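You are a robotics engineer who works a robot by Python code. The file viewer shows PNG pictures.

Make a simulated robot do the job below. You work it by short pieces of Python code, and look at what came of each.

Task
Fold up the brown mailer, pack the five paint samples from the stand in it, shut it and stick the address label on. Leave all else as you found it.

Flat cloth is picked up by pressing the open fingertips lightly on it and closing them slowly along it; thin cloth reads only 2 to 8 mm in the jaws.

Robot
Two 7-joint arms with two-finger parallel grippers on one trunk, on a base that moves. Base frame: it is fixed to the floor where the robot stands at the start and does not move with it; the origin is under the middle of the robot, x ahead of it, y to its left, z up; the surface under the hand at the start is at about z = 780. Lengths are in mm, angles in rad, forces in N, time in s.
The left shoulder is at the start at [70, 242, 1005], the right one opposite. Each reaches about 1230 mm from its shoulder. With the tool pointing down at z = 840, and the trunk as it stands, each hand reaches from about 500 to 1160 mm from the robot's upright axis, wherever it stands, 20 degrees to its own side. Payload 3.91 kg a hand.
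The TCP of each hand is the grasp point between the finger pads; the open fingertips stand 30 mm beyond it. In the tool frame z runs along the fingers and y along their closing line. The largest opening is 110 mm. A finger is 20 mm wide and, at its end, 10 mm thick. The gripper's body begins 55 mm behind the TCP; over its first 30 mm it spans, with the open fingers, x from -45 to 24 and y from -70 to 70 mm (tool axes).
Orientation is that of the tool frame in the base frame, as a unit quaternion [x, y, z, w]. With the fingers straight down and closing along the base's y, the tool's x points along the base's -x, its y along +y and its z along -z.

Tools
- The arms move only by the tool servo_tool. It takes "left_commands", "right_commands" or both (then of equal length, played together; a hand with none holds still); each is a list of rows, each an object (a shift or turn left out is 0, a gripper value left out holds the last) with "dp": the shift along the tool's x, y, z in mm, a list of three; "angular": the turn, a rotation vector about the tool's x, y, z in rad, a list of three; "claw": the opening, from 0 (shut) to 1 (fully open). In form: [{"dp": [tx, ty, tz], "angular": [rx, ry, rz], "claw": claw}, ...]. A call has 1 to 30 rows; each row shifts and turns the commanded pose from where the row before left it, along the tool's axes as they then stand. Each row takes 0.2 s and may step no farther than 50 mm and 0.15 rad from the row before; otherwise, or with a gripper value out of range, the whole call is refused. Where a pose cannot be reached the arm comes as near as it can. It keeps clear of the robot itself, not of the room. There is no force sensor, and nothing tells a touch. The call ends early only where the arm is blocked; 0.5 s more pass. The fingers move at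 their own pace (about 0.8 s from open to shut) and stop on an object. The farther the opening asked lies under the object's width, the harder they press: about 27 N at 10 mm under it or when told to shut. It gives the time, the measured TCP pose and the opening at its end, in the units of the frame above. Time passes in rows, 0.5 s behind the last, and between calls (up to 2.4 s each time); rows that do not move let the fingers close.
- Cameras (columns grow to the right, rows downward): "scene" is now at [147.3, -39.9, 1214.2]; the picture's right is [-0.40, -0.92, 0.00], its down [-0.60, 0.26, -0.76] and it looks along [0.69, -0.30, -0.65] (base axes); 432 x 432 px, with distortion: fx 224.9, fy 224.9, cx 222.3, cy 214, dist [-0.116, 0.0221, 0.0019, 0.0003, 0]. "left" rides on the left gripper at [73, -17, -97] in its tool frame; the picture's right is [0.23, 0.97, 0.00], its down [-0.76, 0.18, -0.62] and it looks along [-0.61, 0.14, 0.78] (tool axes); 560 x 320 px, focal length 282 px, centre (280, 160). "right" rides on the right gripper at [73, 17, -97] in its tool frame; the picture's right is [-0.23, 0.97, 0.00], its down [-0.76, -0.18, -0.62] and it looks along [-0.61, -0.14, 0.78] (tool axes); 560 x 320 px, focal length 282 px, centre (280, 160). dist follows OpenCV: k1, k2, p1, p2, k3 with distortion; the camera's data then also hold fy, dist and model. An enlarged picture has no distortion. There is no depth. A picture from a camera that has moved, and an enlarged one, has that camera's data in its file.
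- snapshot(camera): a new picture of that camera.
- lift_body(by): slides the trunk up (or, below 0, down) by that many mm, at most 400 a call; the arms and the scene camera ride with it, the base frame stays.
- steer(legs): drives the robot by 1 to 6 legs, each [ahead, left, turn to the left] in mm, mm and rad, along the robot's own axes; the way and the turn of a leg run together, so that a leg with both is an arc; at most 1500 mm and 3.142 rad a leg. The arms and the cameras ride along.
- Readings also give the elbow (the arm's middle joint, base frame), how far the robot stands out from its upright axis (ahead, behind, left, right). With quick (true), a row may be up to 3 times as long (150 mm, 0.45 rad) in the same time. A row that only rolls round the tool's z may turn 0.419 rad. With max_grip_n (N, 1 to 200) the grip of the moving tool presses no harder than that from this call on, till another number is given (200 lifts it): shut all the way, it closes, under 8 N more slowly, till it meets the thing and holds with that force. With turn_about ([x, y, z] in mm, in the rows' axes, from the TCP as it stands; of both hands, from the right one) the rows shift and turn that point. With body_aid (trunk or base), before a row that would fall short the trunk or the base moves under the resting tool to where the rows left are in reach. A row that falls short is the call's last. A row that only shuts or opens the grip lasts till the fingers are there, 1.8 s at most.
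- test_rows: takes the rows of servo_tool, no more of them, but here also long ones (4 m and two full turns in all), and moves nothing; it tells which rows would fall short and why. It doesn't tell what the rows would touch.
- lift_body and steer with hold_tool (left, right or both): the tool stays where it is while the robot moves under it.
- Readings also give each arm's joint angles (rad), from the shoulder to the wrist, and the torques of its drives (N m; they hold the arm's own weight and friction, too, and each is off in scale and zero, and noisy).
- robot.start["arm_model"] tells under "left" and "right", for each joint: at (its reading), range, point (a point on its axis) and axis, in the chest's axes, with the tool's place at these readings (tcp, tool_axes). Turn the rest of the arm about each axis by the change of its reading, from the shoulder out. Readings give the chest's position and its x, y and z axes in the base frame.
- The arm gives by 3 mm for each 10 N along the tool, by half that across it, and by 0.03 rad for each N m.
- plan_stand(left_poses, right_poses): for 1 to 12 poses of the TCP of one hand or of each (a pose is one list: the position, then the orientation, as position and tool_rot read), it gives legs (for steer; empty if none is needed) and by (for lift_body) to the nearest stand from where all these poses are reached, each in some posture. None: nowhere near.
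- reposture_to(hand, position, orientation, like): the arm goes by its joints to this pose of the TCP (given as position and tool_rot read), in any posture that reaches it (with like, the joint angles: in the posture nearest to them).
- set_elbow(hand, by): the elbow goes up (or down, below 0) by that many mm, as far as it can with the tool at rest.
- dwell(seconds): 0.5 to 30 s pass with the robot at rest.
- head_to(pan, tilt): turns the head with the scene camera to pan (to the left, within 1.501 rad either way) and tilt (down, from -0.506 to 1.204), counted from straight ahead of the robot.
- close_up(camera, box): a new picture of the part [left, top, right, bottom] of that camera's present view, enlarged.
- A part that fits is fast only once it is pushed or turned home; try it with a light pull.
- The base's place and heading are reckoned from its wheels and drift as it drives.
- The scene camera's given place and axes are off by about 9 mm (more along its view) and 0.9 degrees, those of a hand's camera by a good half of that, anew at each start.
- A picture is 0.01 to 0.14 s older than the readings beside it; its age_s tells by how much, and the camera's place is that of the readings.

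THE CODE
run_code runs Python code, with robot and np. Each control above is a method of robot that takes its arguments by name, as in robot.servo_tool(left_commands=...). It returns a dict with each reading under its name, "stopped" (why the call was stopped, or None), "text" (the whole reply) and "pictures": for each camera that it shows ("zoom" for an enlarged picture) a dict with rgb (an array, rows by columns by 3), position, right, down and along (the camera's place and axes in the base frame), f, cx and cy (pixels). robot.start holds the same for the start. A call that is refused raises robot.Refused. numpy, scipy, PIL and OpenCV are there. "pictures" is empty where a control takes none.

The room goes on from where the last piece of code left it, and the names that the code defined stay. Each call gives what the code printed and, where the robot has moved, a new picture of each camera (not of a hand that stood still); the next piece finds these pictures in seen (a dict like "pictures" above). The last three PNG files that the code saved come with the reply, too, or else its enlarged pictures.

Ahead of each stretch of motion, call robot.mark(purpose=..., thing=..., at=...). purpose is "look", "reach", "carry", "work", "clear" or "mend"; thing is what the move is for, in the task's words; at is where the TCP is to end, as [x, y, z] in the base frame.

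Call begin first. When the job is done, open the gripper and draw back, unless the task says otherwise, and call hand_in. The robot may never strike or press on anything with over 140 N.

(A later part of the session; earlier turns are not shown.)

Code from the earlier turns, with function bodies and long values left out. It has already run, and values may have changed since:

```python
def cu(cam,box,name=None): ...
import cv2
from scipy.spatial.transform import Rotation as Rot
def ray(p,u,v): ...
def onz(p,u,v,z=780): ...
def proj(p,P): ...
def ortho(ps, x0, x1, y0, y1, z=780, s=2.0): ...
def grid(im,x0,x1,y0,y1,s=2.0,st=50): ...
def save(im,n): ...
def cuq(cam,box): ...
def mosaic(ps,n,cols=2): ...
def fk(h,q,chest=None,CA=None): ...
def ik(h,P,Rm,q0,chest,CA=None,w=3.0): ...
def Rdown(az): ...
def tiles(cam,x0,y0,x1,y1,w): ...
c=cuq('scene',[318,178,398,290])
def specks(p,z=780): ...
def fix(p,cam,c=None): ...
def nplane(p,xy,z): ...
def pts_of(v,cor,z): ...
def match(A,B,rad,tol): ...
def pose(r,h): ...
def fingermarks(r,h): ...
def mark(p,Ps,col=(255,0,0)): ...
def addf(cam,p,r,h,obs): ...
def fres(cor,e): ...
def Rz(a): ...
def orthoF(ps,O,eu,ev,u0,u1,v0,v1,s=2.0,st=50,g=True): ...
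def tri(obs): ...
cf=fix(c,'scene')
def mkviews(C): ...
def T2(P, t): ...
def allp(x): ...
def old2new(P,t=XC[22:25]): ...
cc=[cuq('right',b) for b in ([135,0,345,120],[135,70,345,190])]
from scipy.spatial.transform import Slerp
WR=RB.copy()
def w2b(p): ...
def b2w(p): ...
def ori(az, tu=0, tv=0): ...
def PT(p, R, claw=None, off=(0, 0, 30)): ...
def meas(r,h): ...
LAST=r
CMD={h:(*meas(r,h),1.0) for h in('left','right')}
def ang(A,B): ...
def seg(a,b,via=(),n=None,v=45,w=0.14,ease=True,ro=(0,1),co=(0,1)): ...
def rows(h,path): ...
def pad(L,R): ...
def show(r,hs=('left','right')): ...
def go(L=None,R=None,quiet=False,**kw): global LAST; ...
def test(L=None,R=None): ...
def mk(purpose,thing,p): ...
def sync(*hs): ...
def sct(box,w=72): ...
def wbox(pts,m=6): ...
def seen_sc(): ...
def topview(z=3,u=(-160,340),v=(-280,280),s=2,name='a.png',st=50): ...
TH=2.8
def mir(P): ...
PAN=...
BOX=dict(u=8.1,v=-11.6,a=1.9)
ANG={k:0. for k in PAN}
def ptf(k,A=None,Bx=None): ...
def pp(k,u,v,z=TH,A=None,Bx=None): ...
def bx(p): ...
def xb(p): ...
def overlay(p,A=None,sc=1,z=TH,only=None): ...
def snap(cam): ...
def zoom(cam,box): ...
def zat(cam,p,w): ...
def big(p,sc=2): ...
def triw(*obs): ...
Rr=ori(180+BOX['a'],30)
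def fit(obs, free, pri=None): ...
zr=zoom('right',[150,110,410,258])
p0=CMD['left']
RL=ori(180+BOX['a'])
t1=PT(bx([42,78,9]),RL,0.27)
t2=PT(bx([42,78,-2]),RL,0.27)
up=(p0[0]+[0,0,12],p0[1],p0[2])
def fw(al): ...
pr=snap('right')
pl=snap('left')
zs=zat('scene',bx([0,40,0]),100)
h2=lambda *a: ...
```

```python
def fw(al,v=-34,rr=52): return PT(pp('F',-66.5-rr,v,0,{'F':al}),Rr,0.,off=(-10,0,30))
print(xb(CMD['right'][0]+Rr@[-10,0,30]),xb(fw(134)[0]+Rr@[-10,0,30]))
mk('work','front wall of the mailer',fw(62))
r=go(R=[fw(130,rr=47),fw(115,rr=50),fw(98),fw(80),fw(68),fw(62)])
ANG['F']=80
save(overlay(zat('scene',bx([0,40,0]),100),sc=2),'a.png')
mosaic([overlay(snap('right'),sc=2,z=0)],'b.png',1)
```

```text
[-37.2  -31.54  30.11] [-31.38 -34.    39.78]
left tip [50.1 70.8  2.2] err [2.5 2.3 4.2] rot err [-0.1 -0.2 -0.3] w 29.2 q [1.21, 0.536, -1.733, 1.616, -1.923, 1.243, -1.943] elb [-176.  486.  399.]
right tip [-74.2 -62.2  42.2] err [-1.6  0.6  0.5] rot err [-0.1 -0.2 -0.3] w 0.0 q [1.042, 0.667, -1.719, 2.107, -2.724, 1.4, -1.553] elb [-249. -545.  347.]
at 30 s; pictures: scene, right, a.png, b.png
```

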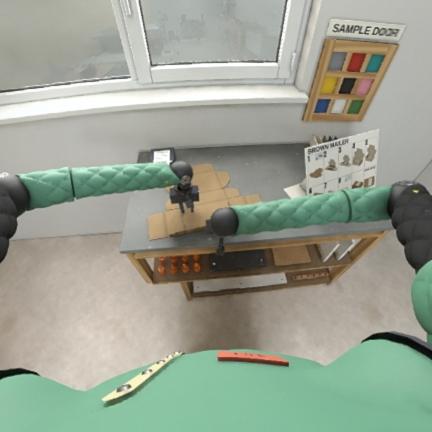

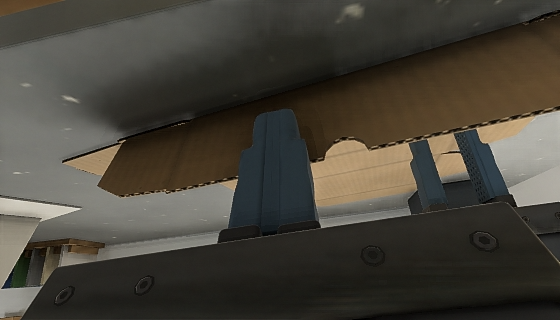

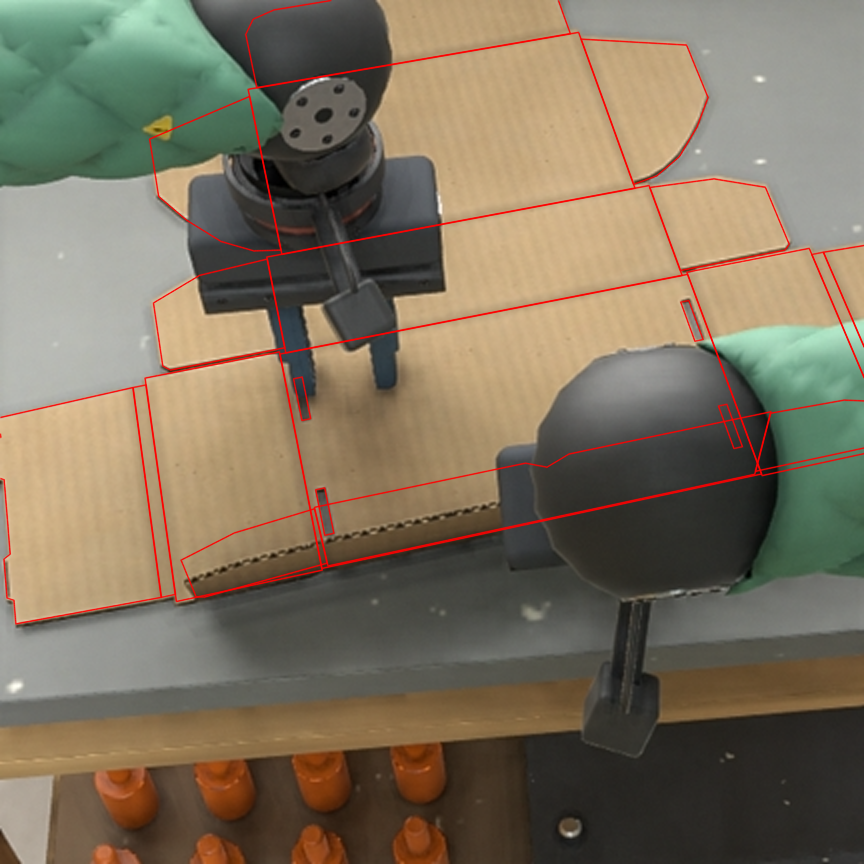

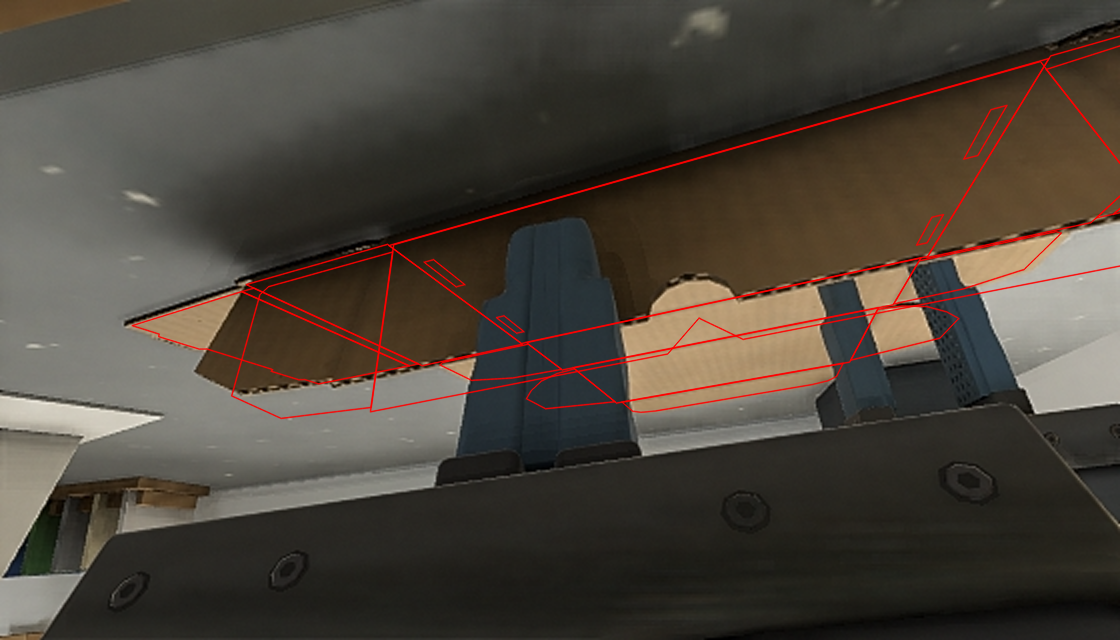

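```python
pr=snap('right'); zs=zat('scene',bx([0,40,0]),100)
fit([(pr,'F',(-134,-105,0),h2(332,381)),(pr,'F',(-134,10,0),h2(737,295)),(zs,'Fel',(-117,166.5,TH),h2(186,581))],['F'])
p,R_=meas(LAST,'right'); Rw,tw=ptf('F')
for off in [(-10,-10,30),(-10,10,30),(-10,-10,14),(-10,10,14)]: print(off,Rw.T@(p+R_@off-tw))
save(big(zoom('right',[220,90,380,181])),'a.png')
```

```text
{'F': np.float64(65.6)} res [ 1.5  1.  -0.2  1.   0.1  3. ]
(-10, -10, 30) [-120.11  -43.27   -5.45]
(-10, 10, 30) [-118.71  -23.45   -3.22]
(-10, -10, 14) [-135.99  -41.97   -6.96]
(-10, 10, 14) [-134.58  -22.15   -4.73]
at 30 s; pictures: a.png
```

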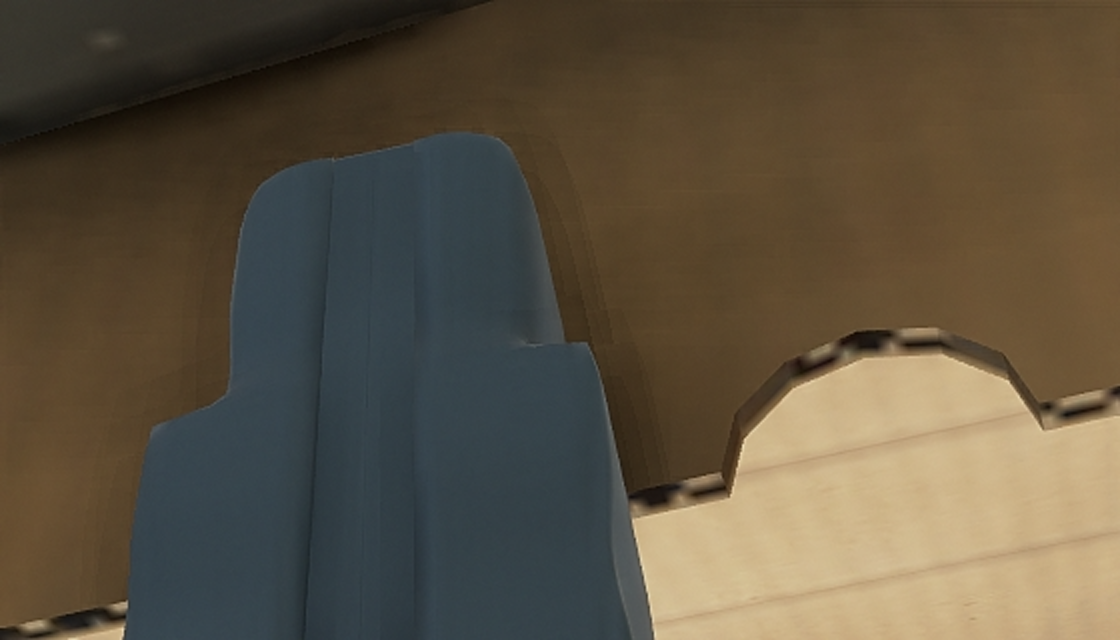

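```python
p0=CMD['left']; Lp=(p0[0]+[0,0,-3.5],p0[1],None)
Rr2=ori(180+BOX['a'],28)
def fw(al,rr,x=-10,R_=None): return PT(pp('F',-66.5-rr,-32,0,{'F':al}),Rr2 if R_ is None else R_,0.,off=(x,0,30))
mid=Slerp([0,1],Rot.from_matrix([Rr,Rr2]))(0.5).as_matrix()
path=[fw(68,60,R_=mid),fw(82,62),fw(96,62),fw(110,61),fw(124,60),fw(138,59),fw(151,58),fw(164,40,10),fw(174,41,10),fw(178,41,10)]
print([ (xb(p[0]+p[1][:,2]*30)).round() for p in path])
mk('work','front wall of the mailer',path[-1])
r=go(L=[Lp],R=path)
ANG['F']=172
save(overlay(zat('scene',bx([0,40,0]),100),sc=2),'a.png')
mosaic([overlay(snap('right'),sc=2,z=0),overlay(snap('left'),sc=2)],'b.png',1)
```

```text
[array([-99., -32.,  52.]), array([-85., -32.,  58.]), array([-70., -32.,  59.]), array([-56., -32.,  55.]), array([-43., -32.,  47.]), array([-32., -32.,  37.]), array([-25., -32.,  26.]), array([-20., -32.,  18.]), array([-17., -32.,  12.]), array([-17., -32.,   9.])]
left tip [50.2 70.8  2.1] err [2.6 2.3 7.6] rot err [-0.1 -0.1 -0.3] w 29.2 q [1.208, 0.531, -1.731, 1.6, -1.918, 1.243, -1.953] elb [-174.  485.  398.]
right tip [  5.7 -48.4  20.5] err [-4.4  0.3 11.6] rot err [-0.3 -0.1  0.2] w 0.0 q [1.1, 0.595, -1.724, 1.901, -2.604, 1.274, -1.761] elb [-218. -514.  355.]
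at 33 s; pictures: scene, right, a.png, b.png
```

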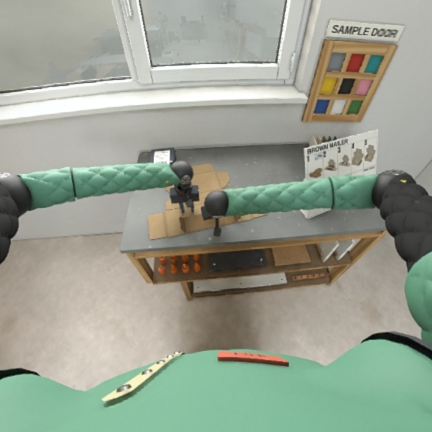

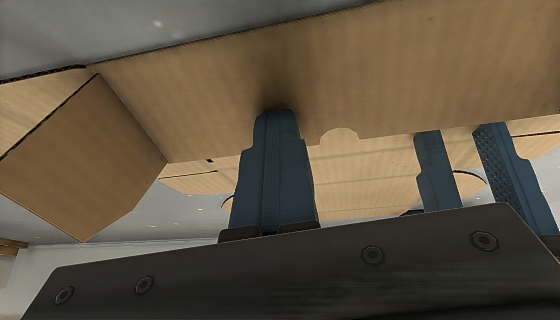

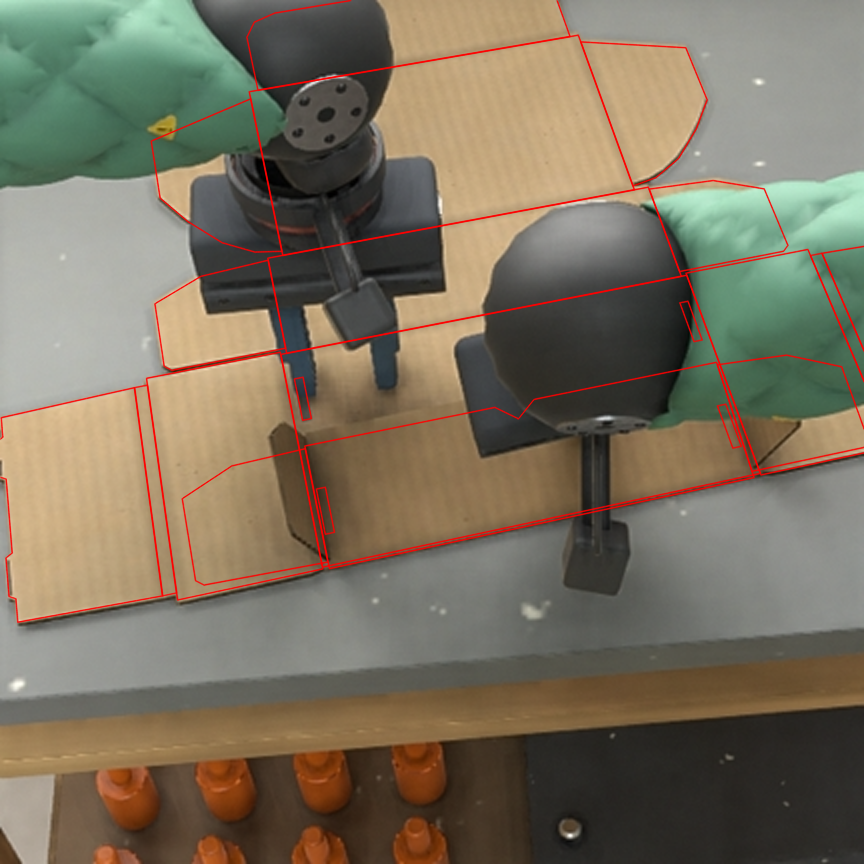

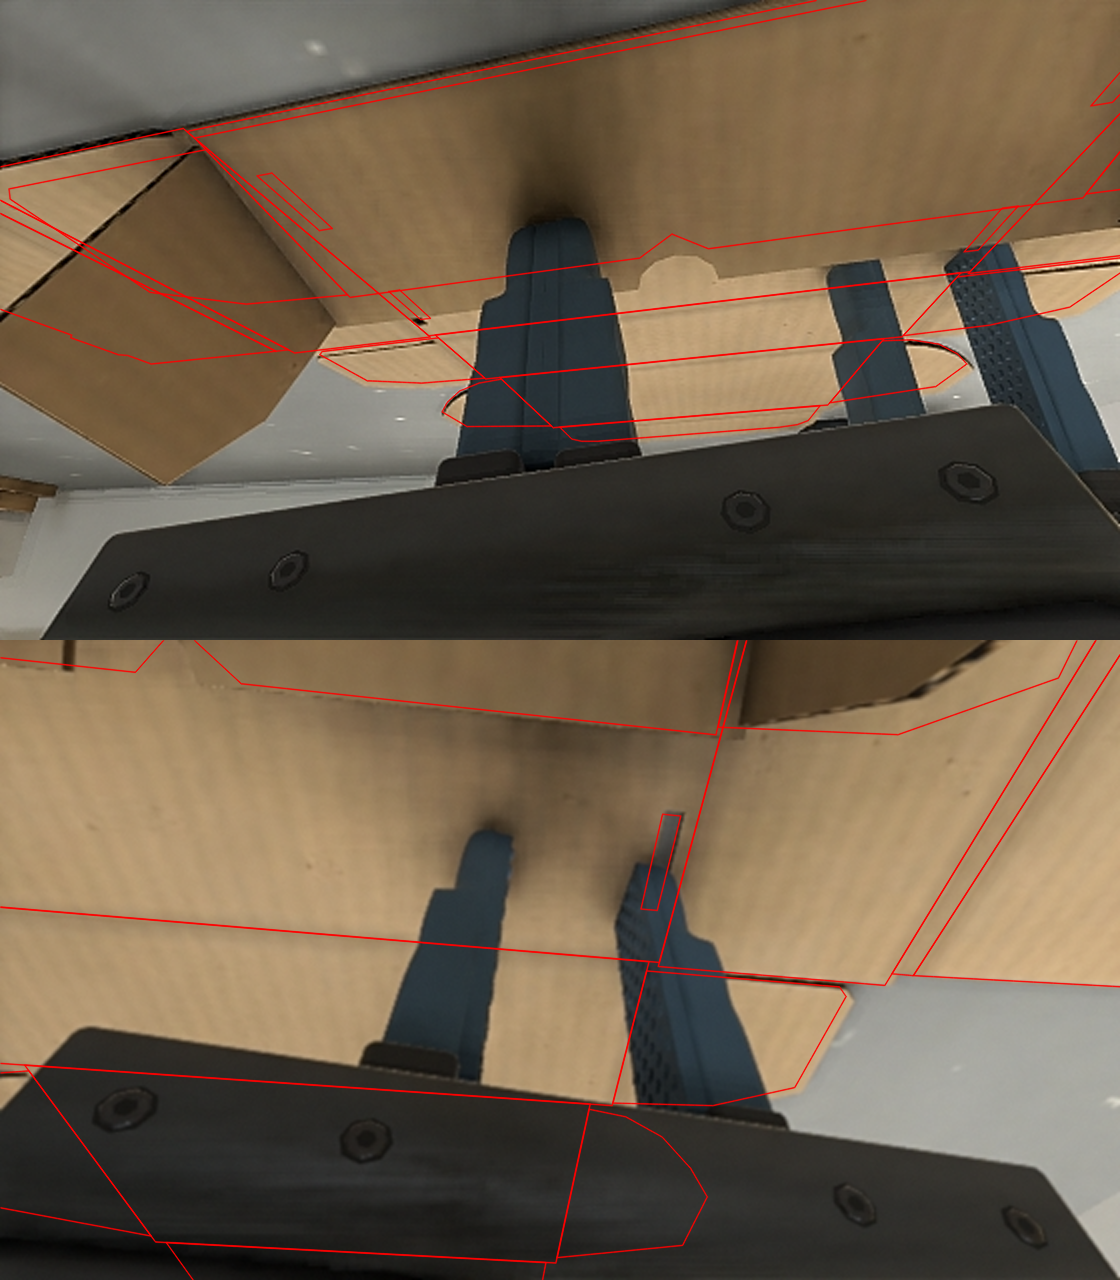

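```python
pr=snap('right'); pl=snap('left'); zs=zat('scene',bx([0,40,0]),100)
ANG.update(F=160,Fer=-60,Fel=-80)
fit([(pr,'F',(-134,-105,0),h2(333,326)),(pr,'F',(-134,10,0),h2(718,282)),(pr,'Fer',(-117,-166.5,0),h2(166,483)),(pr,'Fer',(-130,-141,0),h2(264,422)),(pl,'F',(-134,105,0),h2(745,740-640)),(zs,'Fel',(-117,166.5,0),h2(272,432)),(zs,'Fel',(-71,165,0),h2(290,530))],['F','Fer','Fel'])
save(big(zat('scene',bx([-40,110,20]),40)),'c.png')
path=[fw(166,41,10),fw(150,57),fw(136,58),fw(120,59),fw(104,60),fw(88,60),fw(74,58),fw(64,56)]
p0=CMD['left']
mk('clear','front wall of the mailer',path[-1])
r=go(L=[p0]*3+[(p0[0]+[0,0,3],p0[1],None)],R=path)
ANG.update(F=78,Fer=-25,Fel=-35)
save(overlay(zat('scene',bx([0,40,0]),100),sc=2),'a.png')
mosaic([overlay(snap('right'),sc=2,z=0),overlay(snap('left'),sc=2)],'b.png',1)
```

```text
{'F': np.float64(160.8), 'Fer': np.float64(-74.3), 'Fel': np.float64(-76.8)} res [ 2.1  1.1 -0.8  0.2 -0.2 -0.8  0.8 -1.6 -1.   0.1 -0.2  1.2  0.8  1.1]
left tip [50.3 70.8  2.2] err [2.7 2.3 4.7] rot err [-0.2 -0.1 -0.3] w 29.2 q [1.21, 0.536, -1.731, 1.614, -1.922, 1.243, -1.946] elb [-176.  488.  397.]
right tip [-75.6 -60.7  47. ] err [-2.6  1.2  0.4] rot err [-0.2 -0.5 -0.1] w 0.0 q [1.084, 0.663, -1.747, 2.108, -2.67, 1.389, -1.669] elb [-239. -544.  360.]
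at 35 s; pictures: scene, right, c.png, a.png, b.png
```

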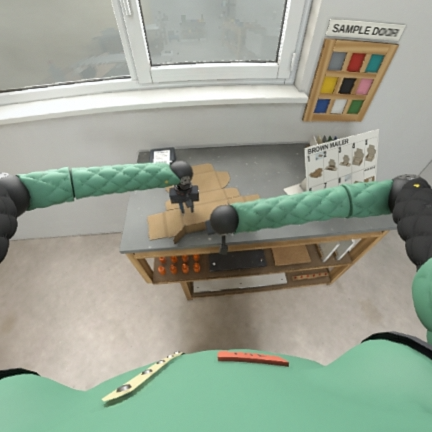

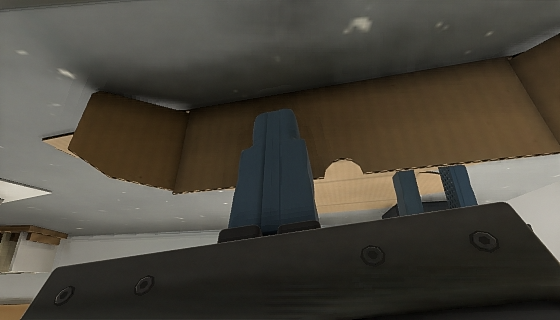

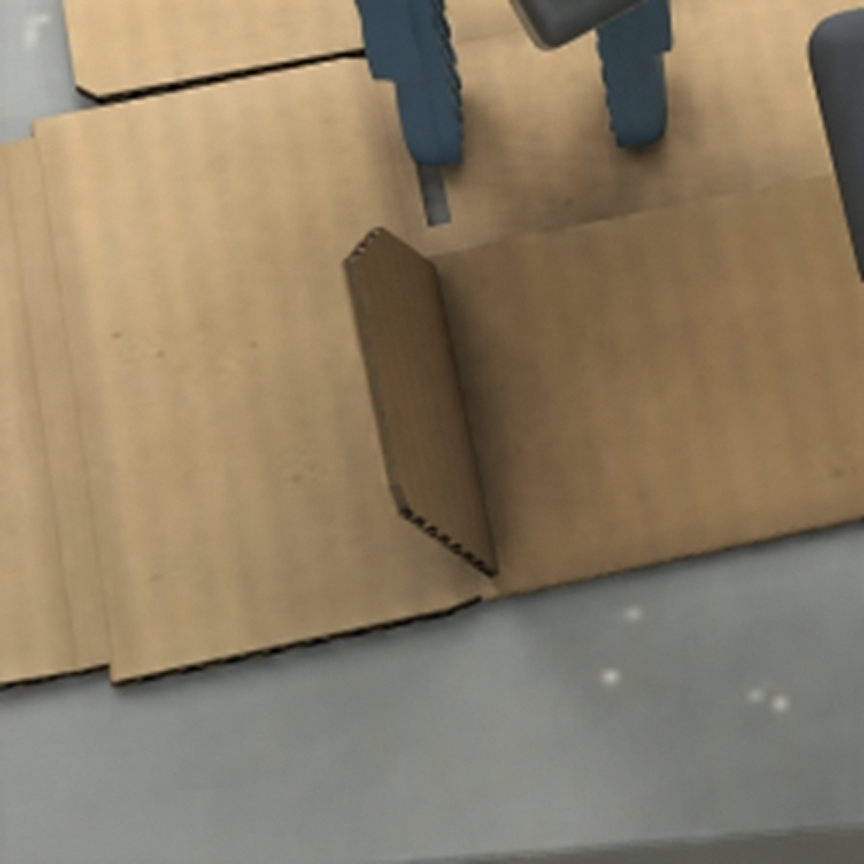

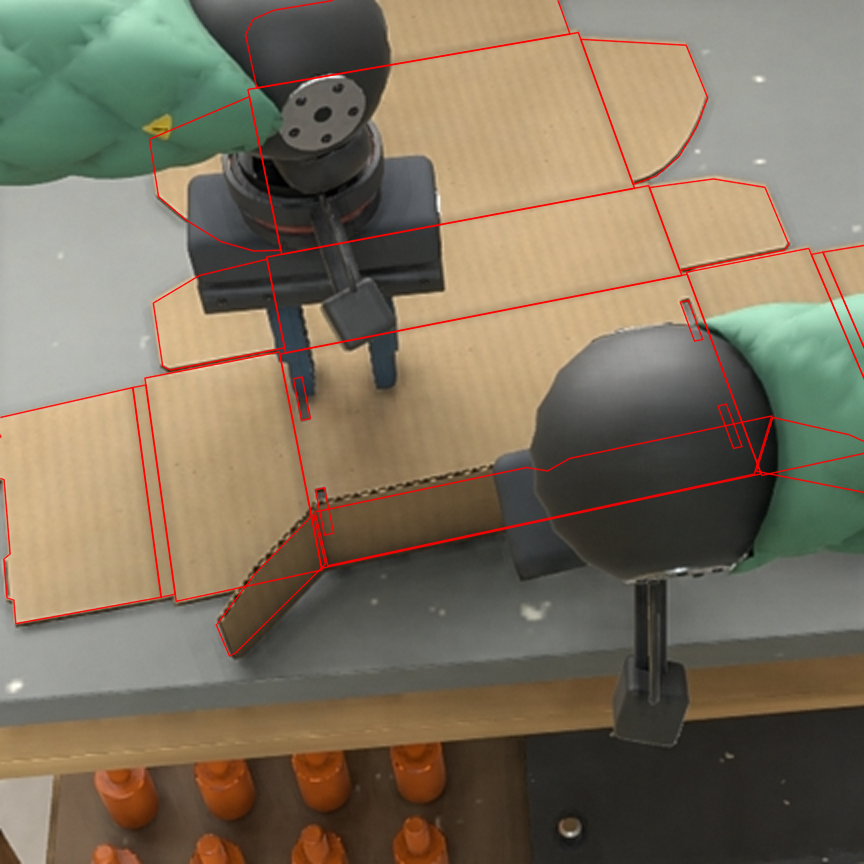

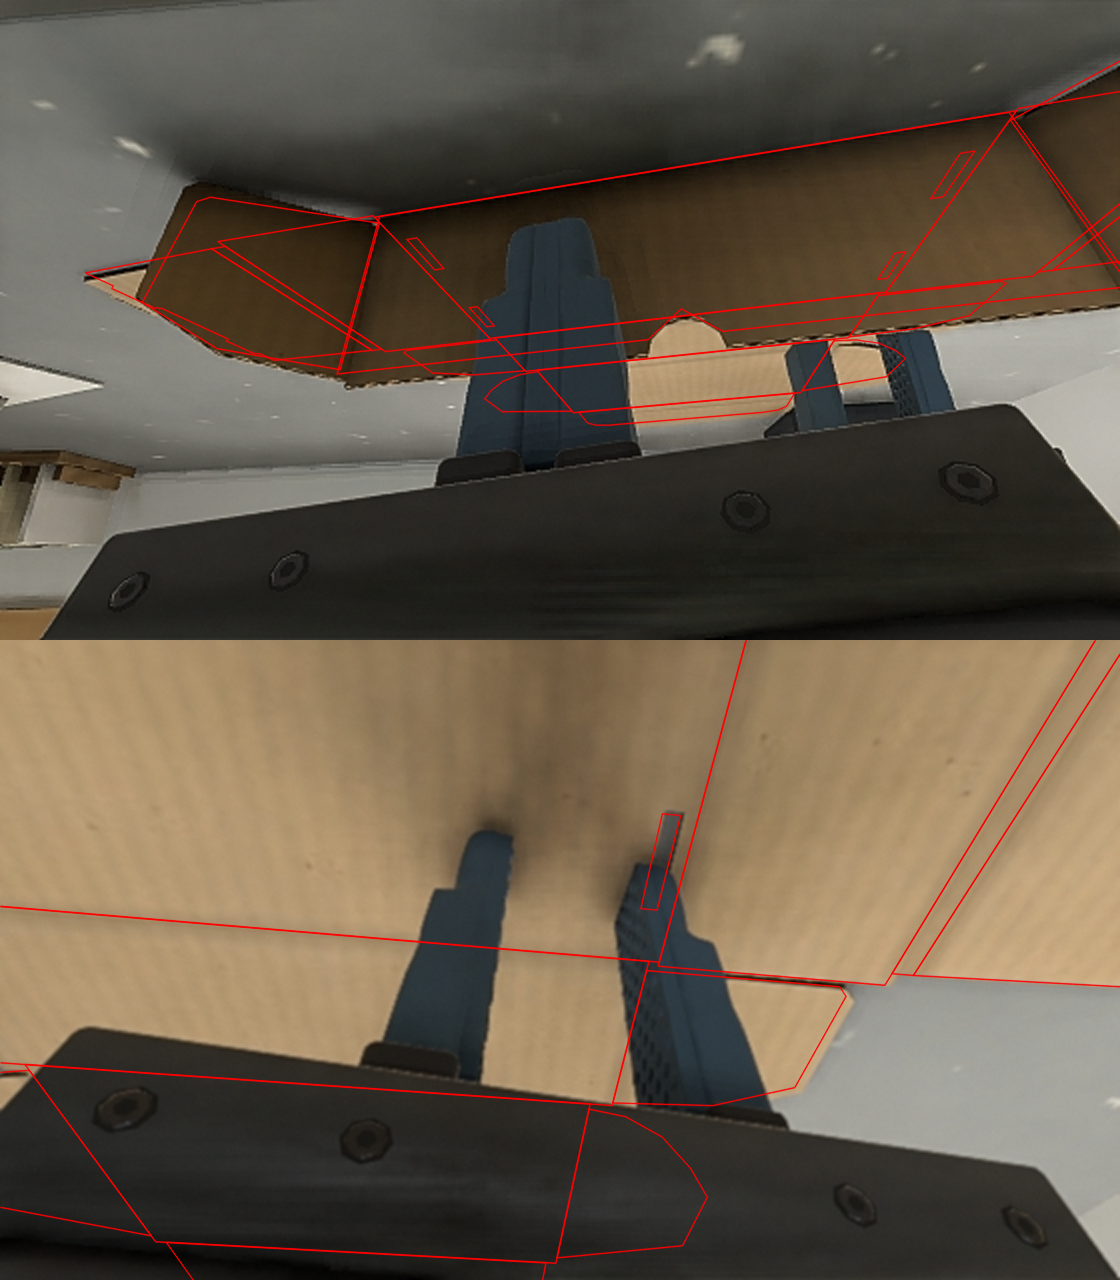

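```python
pr=snap('right'); zs=zat('scene',bx([0,40,0]),100)
fit([(pr,'F',(-134,-105,0),h2(346,384)),(pr,'F',(-134,10,0),h2(725,345)),(pr,'Fer',(-117,-166.5,0),h2(137,297)),(pr,'Fer',(-130,-141,0),h2(220,352)),(zs,'F',(-134,105,TH),h2(315,503)),(zs,'Fel',(-117,166.5,0),h2(219,626)),(zs,'Fel',(-71,165,0),h2(233,657))],['F','Fer','Fel'])
def hboxes(h,claw):
    w=claw*55; s=1 if h=='right' else -1
    B=[('fing',(-10,10),(w,w+10),(0,30)),('fing',(-10,10),(-w-10,-w),(0,30)),('fing2',(-10,10),(w,w+15),(-55,0)),('fing2',(-10,10),(-w-15,-w),(-55,0)),
       ('rail',(-22,22),(-max(56,w+15),max(56,w+15)),(-76,-55)),('body',(-45,24),(-58,58),(-110,-76)),('flange',(-38,38),(-38,38),(-175,-110)),
       ('cam',(60,100),(s*17-20,s*17+20),(-122,-82)),('stalk',(35,70),(s*10-8,s*10+8),(-150,-110)),('wrist',(-52,52),(-52,52),(-275,-175))]
    return B
def drawhand(im,p,h,P,R,claw,sc=1):
    for n,X,Y,Z in hboxes(h,claw):
        C=np.array([[x,y,z] for x in X for y in Y for z in Z],float); uv=proj(p,[w2b(P+R@c) for c in C])*sc
        for i in range(8):
            for b in(1,2,4):
                if not i&b: cv2.line(im,tuple(int(a) for a in uv[i]),tuple(int(a) for a in uv[i|b]),(255,255,0),1,cv2.LINE_AA)
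    return im
zs=zat('scene',[0,0,130],125); im=big(zs,2.5)
for h in('left','right'): drawhand(im,zs,h,*meas(LAST,h),LAST[h+'_width']/110,2.5)
save(im,'a.png')
old=r_old=robot.start
p=fix(robot.start['pictures']['scene'],'scene'); im=big(p,6); P,R_=meas(robot.start,'right'); drawhand(im,p,'right',P,R_,1,6); save(im[0:900,1450:2150],'b.png')
```

```text
{'F': np.float64(81.4), 'Fer': np.float64(-33.3), 'Fel': np.float64(-35.1)} res [-0.6 -1.2 -0.6 -1.6  0.7 -0.   0.6 -0.6 -0.7  0.4  0.2 -2.1  1.5  0.1]
at 35 s; pictures: a.png, b.png
```

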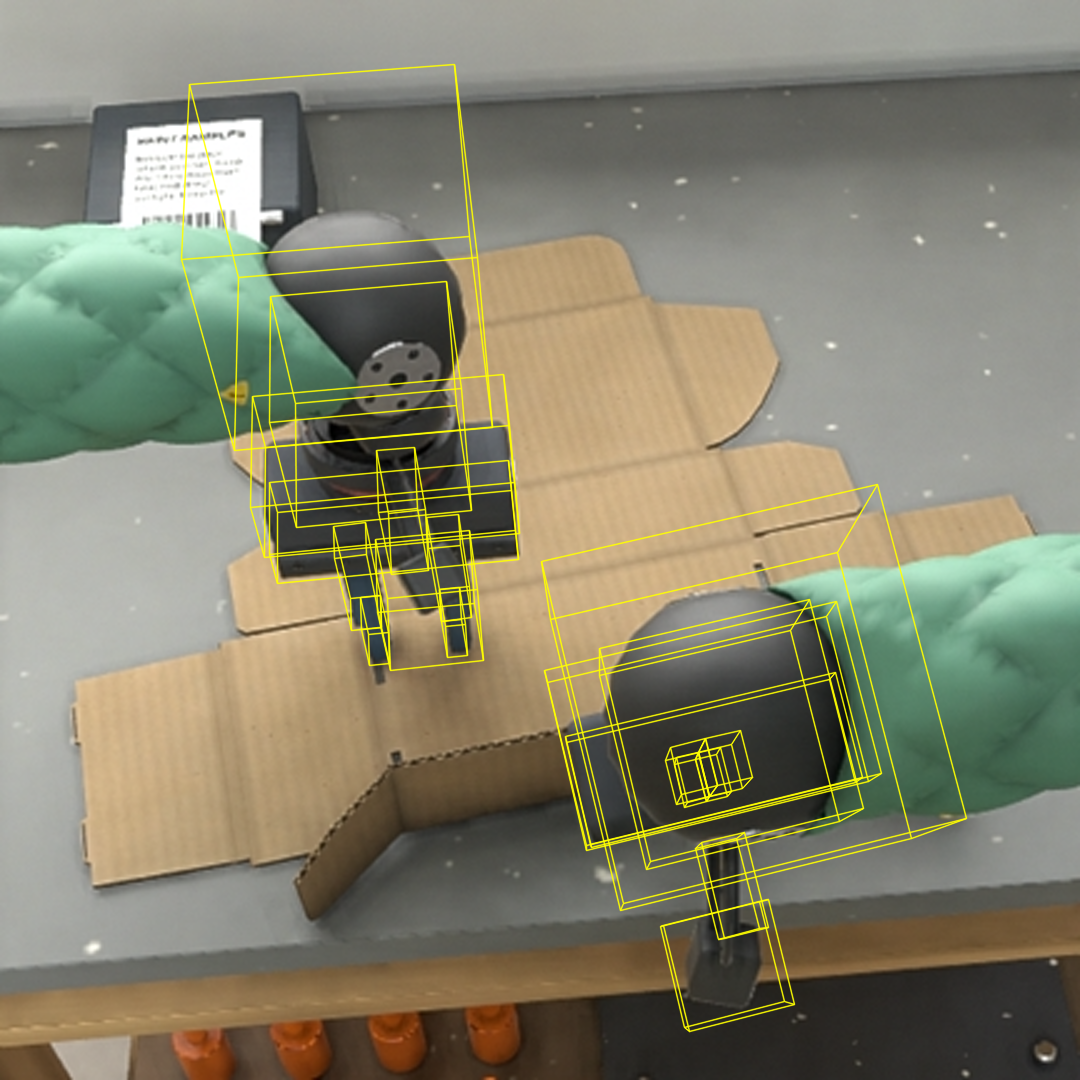

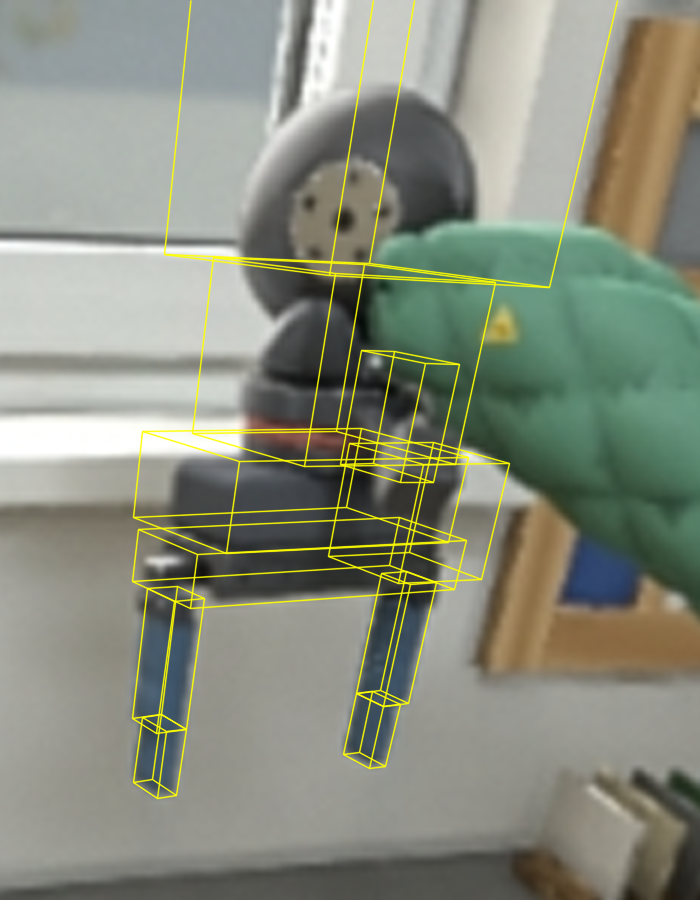

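```python
from scipy.spatial import cKDTree
def hboxes(h,claw):
    w=claw*55; s=1 if h=='right' else -1
    return [('tip',(-10,10),(w,w+10),(0,30)),('tip',(-10,10),(-w-10,-w),(0,30)),('fing',(-10,10),(w,w+15),(-55,0)),('fing',(-10,10),(-w-15,-w),(-55,0)),
       ('rail',(-20,20),(-max(55,w+15),max(55,w+15)),(-73,-55)),('body',(-45,24),(-55,55),(-104,-73)),
       ('cam',(62,98),(s*18-18,s*18+18),(-120,-85)),('cam',(35,70),(s*10-7,s*10+7),(-140,-110))]
_hp={}
def hpts(h,claw):
    key=(h,round(claw,2))
    if key not in _hp:
        P=[];N=[]
        for n,X,Y,Z in hboxes(h,key[1]):
            st=3 if n in('tip','fing') else 6
            g=[np.linspace(a,b,int(np.ceil((b-a)/st))+1) for a,b in(X,Y,Z)]
            G=np.stack(np.meshgrid(*g,indexing='ij'),-1); m=np.ones(G.shape[:3],bool); m[1:-1,1:-1,1:-1]=False
            P.append(G[m]); N+=[n]*m.sum()
        a=np.linspace(0,2*np.pi,32,endpoint=False)
        for z in np.arange(-240,-103,7.):
            rr=max(36 if z>-165 else 0,np.sqrt(max(0,52**2-(z+190)**2))); P.append(np.stack([rr*np.cos(a),rr*np.sin(a),np.full(32,z)],1)); N+=['wrist']*32
        _hp[key]=(np.vstack(P),np.array(N))
    return _hp[key]
def polyd(Q,poly):
    poly=np.array(poly,float); d=np.full(len(Q),1e9); ins=np.zeros(len(Q),bool)
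    for i in range(len(poly)):
        a,b=poly[i],poly[(i+1)%len(poly)]; t=np.clip((Q-a)@(b-a)/((b-a)@(b-a)),0,1)
        d=np.minimum(d,np.linalg.norm(Q-a-t[:,None]*(b-a),axis=1))
        if a[1]!=b[1]: ins^=((a[1]>Q[:,1])!=(b[1]>Q[:,1]))&(Q[:,0]<(b[0]-a[0])*(Q[:,1]-a[1])/(b[1]-a[1])+a[0])
    return np.where(ins,0,d)
CARD=np.array([b2w(old2new(p)) for p in ([393,-648,780],[454,-1064,780])]); 
ct=triw((fix(c,'scene') if False else cf,82,142),(fix(cc[0],'right'),(1120-48)/2,(640-68)/2)); print('card top',ct)
```

```text
card top (array([ 104.62, -391.9 ,  262.79]), [1.6, 1.6])
at 35 s; pictures: none, as the robot has not moved
```

```python
CTL=ct[0]; cw=CARD[1]-CARD[0]; cup=CTL-CARD[0]
OBS={'card':np.array([CARD[0]+a*cw+b*cup for a in np.linspace(0,1,43) for b in np.linspace(0,1,31)]+[CARD[0]+a*cw+b*np.array([179,63,0]) for a in np.linspace(0,1,22) for b in np.linspace(0,1,12)]),
     'disp':np.array([[u,v,z] for u in np.linspace(275,425,16) for v in np.linspace(126,246,13) for z in np.linspace(0,75,6)])}
OT={k:cKDTree(v) for k,v in OBS.items()}
def world(h,ps):
    P,N=hpts(h,ps[2] if ps[2] is not None else CMD[h][2]); return ps[0]+P@ps[1].T,N
def clear(h,ps,A=None,Bx=None,other=None,lim=12,skip=()):
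    X,N=world(h,ps); out={}
    for k in PAN:
        if k in skip: continue
        R,t=ptf(k,A,Bx); Q=(X-t)@R; m=np.abs(Q[:,2]-TH/2)<lim+2
        if not m.any(): continue
        d=np.hypot(polyd(Q[m,:2],PAN[k][2]),Q[m,2]-TH/2)-TH/2; i=d.argmin()
        if d[i]<lim: out[k]=(str(N[m][i]),round(float(d[i]),1))
    m=X[:,0]>-118
    if m.any() and X[m,2].min()<lim: out['table']=(str(N[m][X[m,2].argmin()]),round(float(X[m,2].min()),1))
    for k,T in OT.items():
        d=T.query(X)[0]; i=d.argmin()
        if d[i]<40: out[k]=(str(N[i]),round(float(d[i])))
    if other is not None:
        Y,NY=world('left' if h=='right' else 'right',other); d,j=cKDTree(Y).query(X); i=d.argmin()
        if d[i]<25: out['hand']=(str(N[i])+'/'+str(NY[j[i]]),round(float(d[i])))
    return out
def arm(h,path,show_=True):
    # predicted joints and the forearm's clearance to the card
    q=np.array(LAST[h+'_joint angles']); ch=np.array(LAST['chest position']); CA=LAST['chest axes']; worst=1e9; emax=0
    for p,R_,_ in path:
        q,e=ik(h,w2b(p),WR@R_,q,ch,CA); pts=fk(h,q,ch,CA)[2]; emax=max(emax,e)
        S=np.array([b2w(x) for x in np.linspace(pts[3],pts[5],20)]); worst=min(worst,(OT['card'].query(S)[0]-np.linspace(70,45,20)).min())
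    if show_: print(h,'q',q,'elbow',b2w(pts[3]).round(),'card clearance %.0f'%worst,'ik err %.1f'%emax)
    return q
def AA(**k): return {**ANG,**k}
def bori(az,tu=0,tv=0): return Rz(np.radians(BOX['a']))@ori(az,tu,tv)
def fear(sg,g,wall=86,rr=46,z=30,w=66,R_=None,gap=0):
    # far finger sweeps the front ear (sg: +1 left, -1 right); closing line along u
    R_=bori(90 if sg<0 else -90,4) if R_ is None else R_
    a=np.radians(g); d=np.array([np.sin(a),sg*np.cos(a)]); n=np.array([np.cos(a),-sg*np.sin(a)])
    hu=-66.5-(z+10)/np.tan(np.radians(wall))
    cpt=np.array([hu,105*sg])+rr*d-n*(5*abs(n[0])+10*abs(n[1])+1.4+gap)
    yf=np.sign(R_[:,1]@bx([1,0,0])-R_[:,1]@bx([0,0,0]))
    return PT(bx([*cpt,z]),R_,w/110,off=(0,yf*(w/2+5),30))
sync('right')
gs=[-30,-12,8,28,48,68,88,106,122]
e0=fear(-1,-34,wall=81,gap=9)
app=seg(CMD['right'],e0,via=[CMD['right'][0]+[-70,-10,10]],ro=(0.1,1),co=(0.35,1))
sweep=[fear(-1,g,wall=np.interp(g,[-30,10,100,130],[82,87,88,86])) for g in gs]+[fear(-1,136,w=50),fear(-1,148,w=36),fear(-1,160,w=24),fear(-1,166,w=18)]
for ps in app: print(clear('right',ps,other=CMD['left']))
for ps,g in zip(sweep,gs+[136,148,160,160]): print(g,xb(ps[0]).round(),clear('right',ps,AA(Fer=g,F=86),other=CMD['left']))
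arm('right',app+sweep); test(R=app+sweep)
```

```text
{}
{}
{}
{}
{}
{}
{}
{}
{}
{}
{}
{}
{}
{'Fer': ('fing', 10.7)}
{'Fer': ('fing', 7.6)}
-30 [-144. -139.   57.] {'Fer': ('fing', 2.6)}
-12 [-128. -148.   57.] {'Fer': ('fing', -0.6)}
8 [-110. -152.   57.] {'Fer': ('fing', -1.3)}
28 [ -96. -151.   57.] {'Fer': ('fing', -1.1)}
48 [ -82. -145.   57.] {'Fer': ('fing', -1.4)}
68 [ -70. -134.   57.] {'Fer': ('fing', -0.8)}
88 [ -62. -118.   57.] {'Fer': ('tip', -0.0)}
106 [ -61. -104.   57.] {'Fer': ('tip', 0.1)}
122 [-63. -91.  57.] {'Fer': ('tip', -0.3)}
136 [-61. -80.  58.] {'Fer': ('tip', -0.8)}
148 [-61. -72.  58.] {'F': ('tip', 7.0), 'Fer': ('tip', -0.6), 'hand': ('cam/cam', 24)}
160 [-64. -65.  59.] {'F': ('tip', 3.9), 'Fer': ('tip', -0.7), 'hand': ('cam/cam', 18)}
160 [-66. -62.  59.] {'F': ('tip', 2.7), 'Fer': ('tip', -1.4), 'hand': ('cam/cam', 15)}
right q [ 0.85  0.63 -1.31  1.86 -2.22  1.51 -0.57] elbow [-280. -530.  282.] card clearance 181 ik err 0.0
28 rows: every row is in reach
at 35 s; pictures: scene
```

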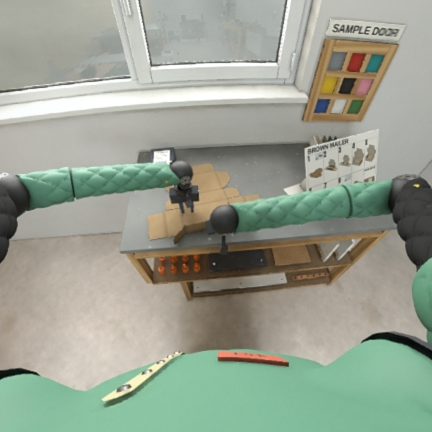

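```python
def look(cams=('right',),at=(0,0,30),w=110,z=TH,ov=True):
    f=(lambda p,sc=2:overlay(p,sc=sc,z=z)) if ov else big
    global zs,pr,pl
    zs=zat('scene',bx(at),w); save(f(zs),'a.png'); ims=[]
    if 'right' in cams: pr=snap('right'); ims.append(f(pr))
    if 'left' in cams: pl=snap('left'); ims.append(f(pl))
    if ims: mosaic(ims,'b.png',1)
mk('reach','right front ear of the mailer',e0); go(R=app,quiet=True)
mk('work','right front ear of the mailer',sweep[8]); r=go(R=sweep[:9])
ANG.update(Fer=122,F=84); look()
```

```text
left tip [50.5 71.4  2.2] err [2.9 2.9 4.7] rot err [-0.1 -0.1 -0.3] w 29.2 q [1.21, 0.536, -1.731, 1.614, -1.922, 1.243, -1.946] elb [-174.  490.  401.]
right tip [ -23.3 -114.1   27.7] err [ 1.6 -0.1  0.3] rot err [0.3 0.3 0. ] w 65.8 q [0.846, 0.677, -1.29, 1.869, -2.213, 1.494, -0.607] elb [-293. -552.  289.]
at 41 s; pictures: scene, right, a.png, b.png
```

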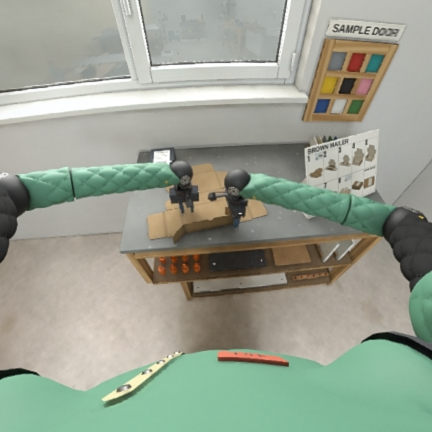

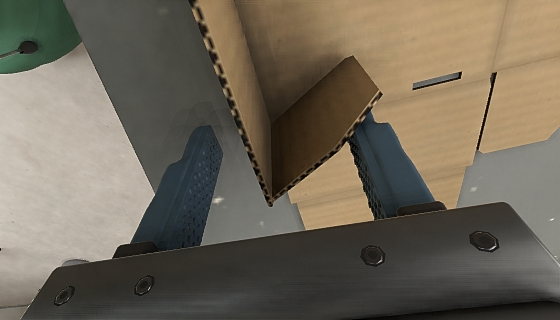

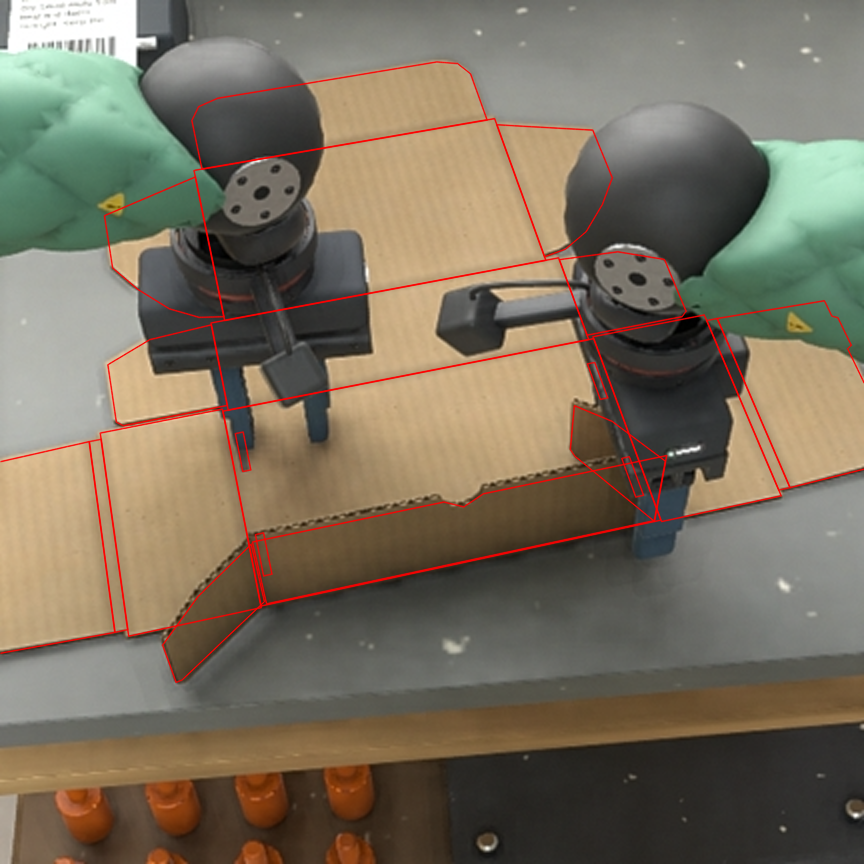

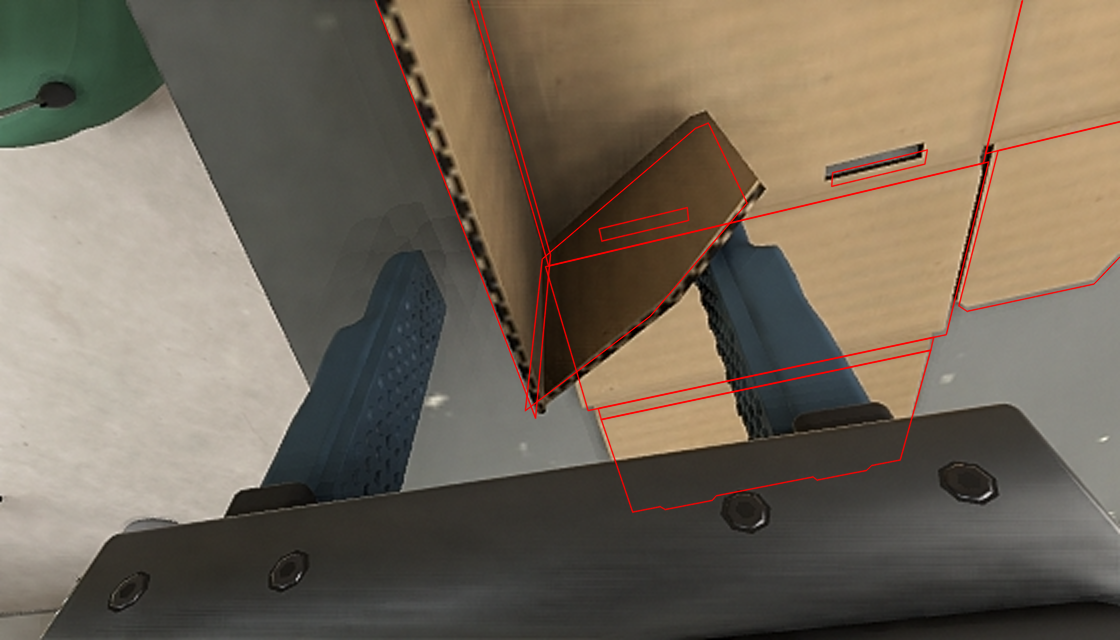

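```python
path=sweep[9:]+[sweep[-1]]*3
mk('work','right front ear of the mailer',path[-1]); r=go(R=path,max_grip_n=9)
ANG.update(Fer=160,F=86); look()
```

```text
left tip [50.5 71.4  2.2] err [2.9 2.9 4.7] rot err [-0.1 -0.1 -0.3] w 29.2 q [1.21, 0.536, -1.733, 1.614, -1.922, 1.243, -1.946] elb [-174.  490.  401.]
right tip [-30.6 -87.4  29.7] err [ 1.2 -1.5  0.6] rot err [ 0.4  0.4 -0.2] w 39.4 q [0.848, 0.637, -1.299, 1.871, -2.224, 1.517, -0.567] elb [-284. -529.  282.]
at 44 s; pictures: scene, right, a.png, b.png
```

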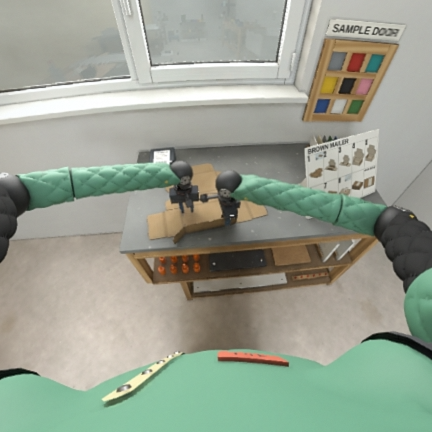

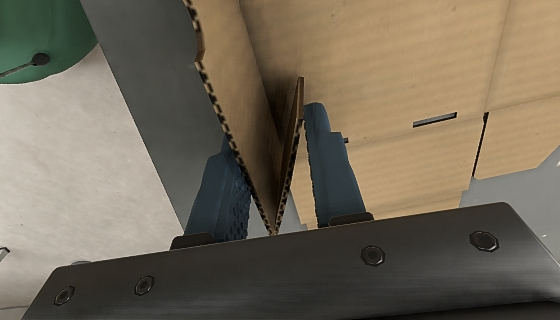

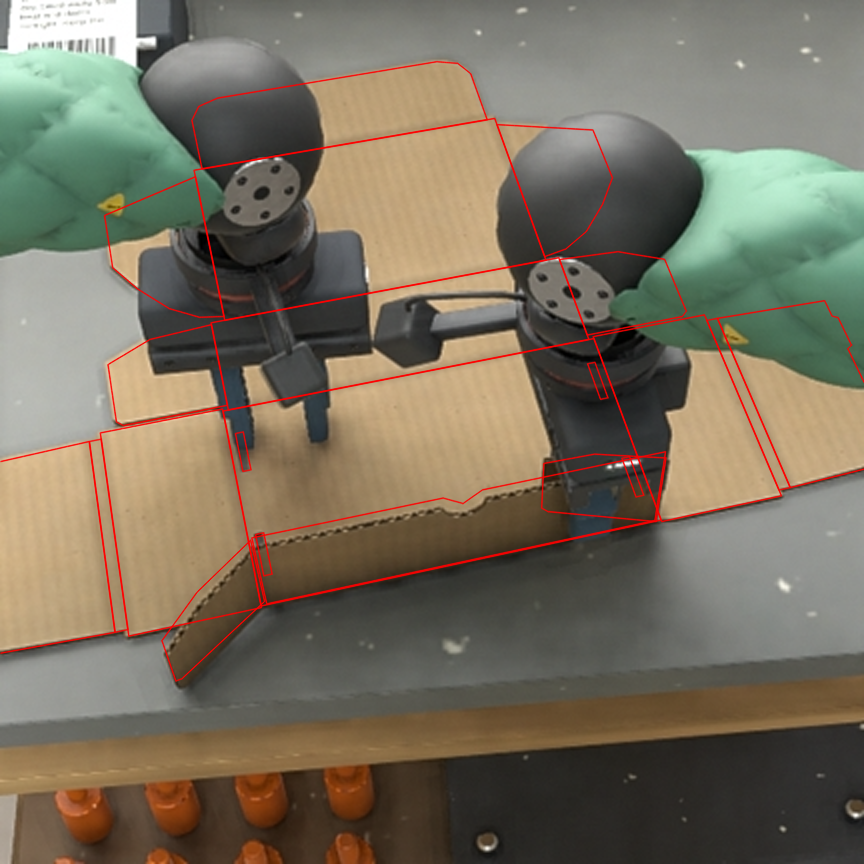

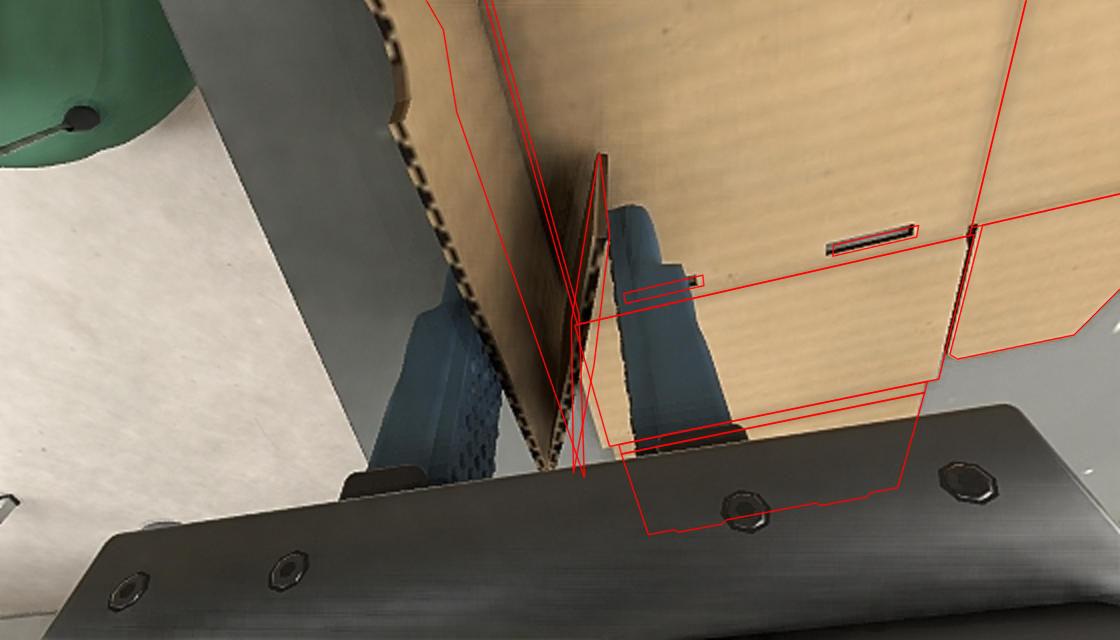

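```python
p=CMD['right']
r=go(R=[(p[0],p[1],14/110)],max_grip_n=16)
look()
```

```text
left tip [50.5 71.3  2.2] err [2.9 2.9 4.7] rot err [-0.2 -0.1 -0.3] w 29.2 q [1.21, 0.536, -1.731, 1.614, -1.922, 1.243, -1.946] elb [-174.  490.  401.]
right tip [-30.2 -85.8  29.1] err [1.6 0.2 0. ] rot err [ 0.2  0.2 -0.4] w 12.1 q [0.848, 0.637, -1.3, 1.873, -2.227, 1.517, -0.564] elb [-284. -529.  282.]
at 45 s; pictures: scene, right, a.png, b.png
```

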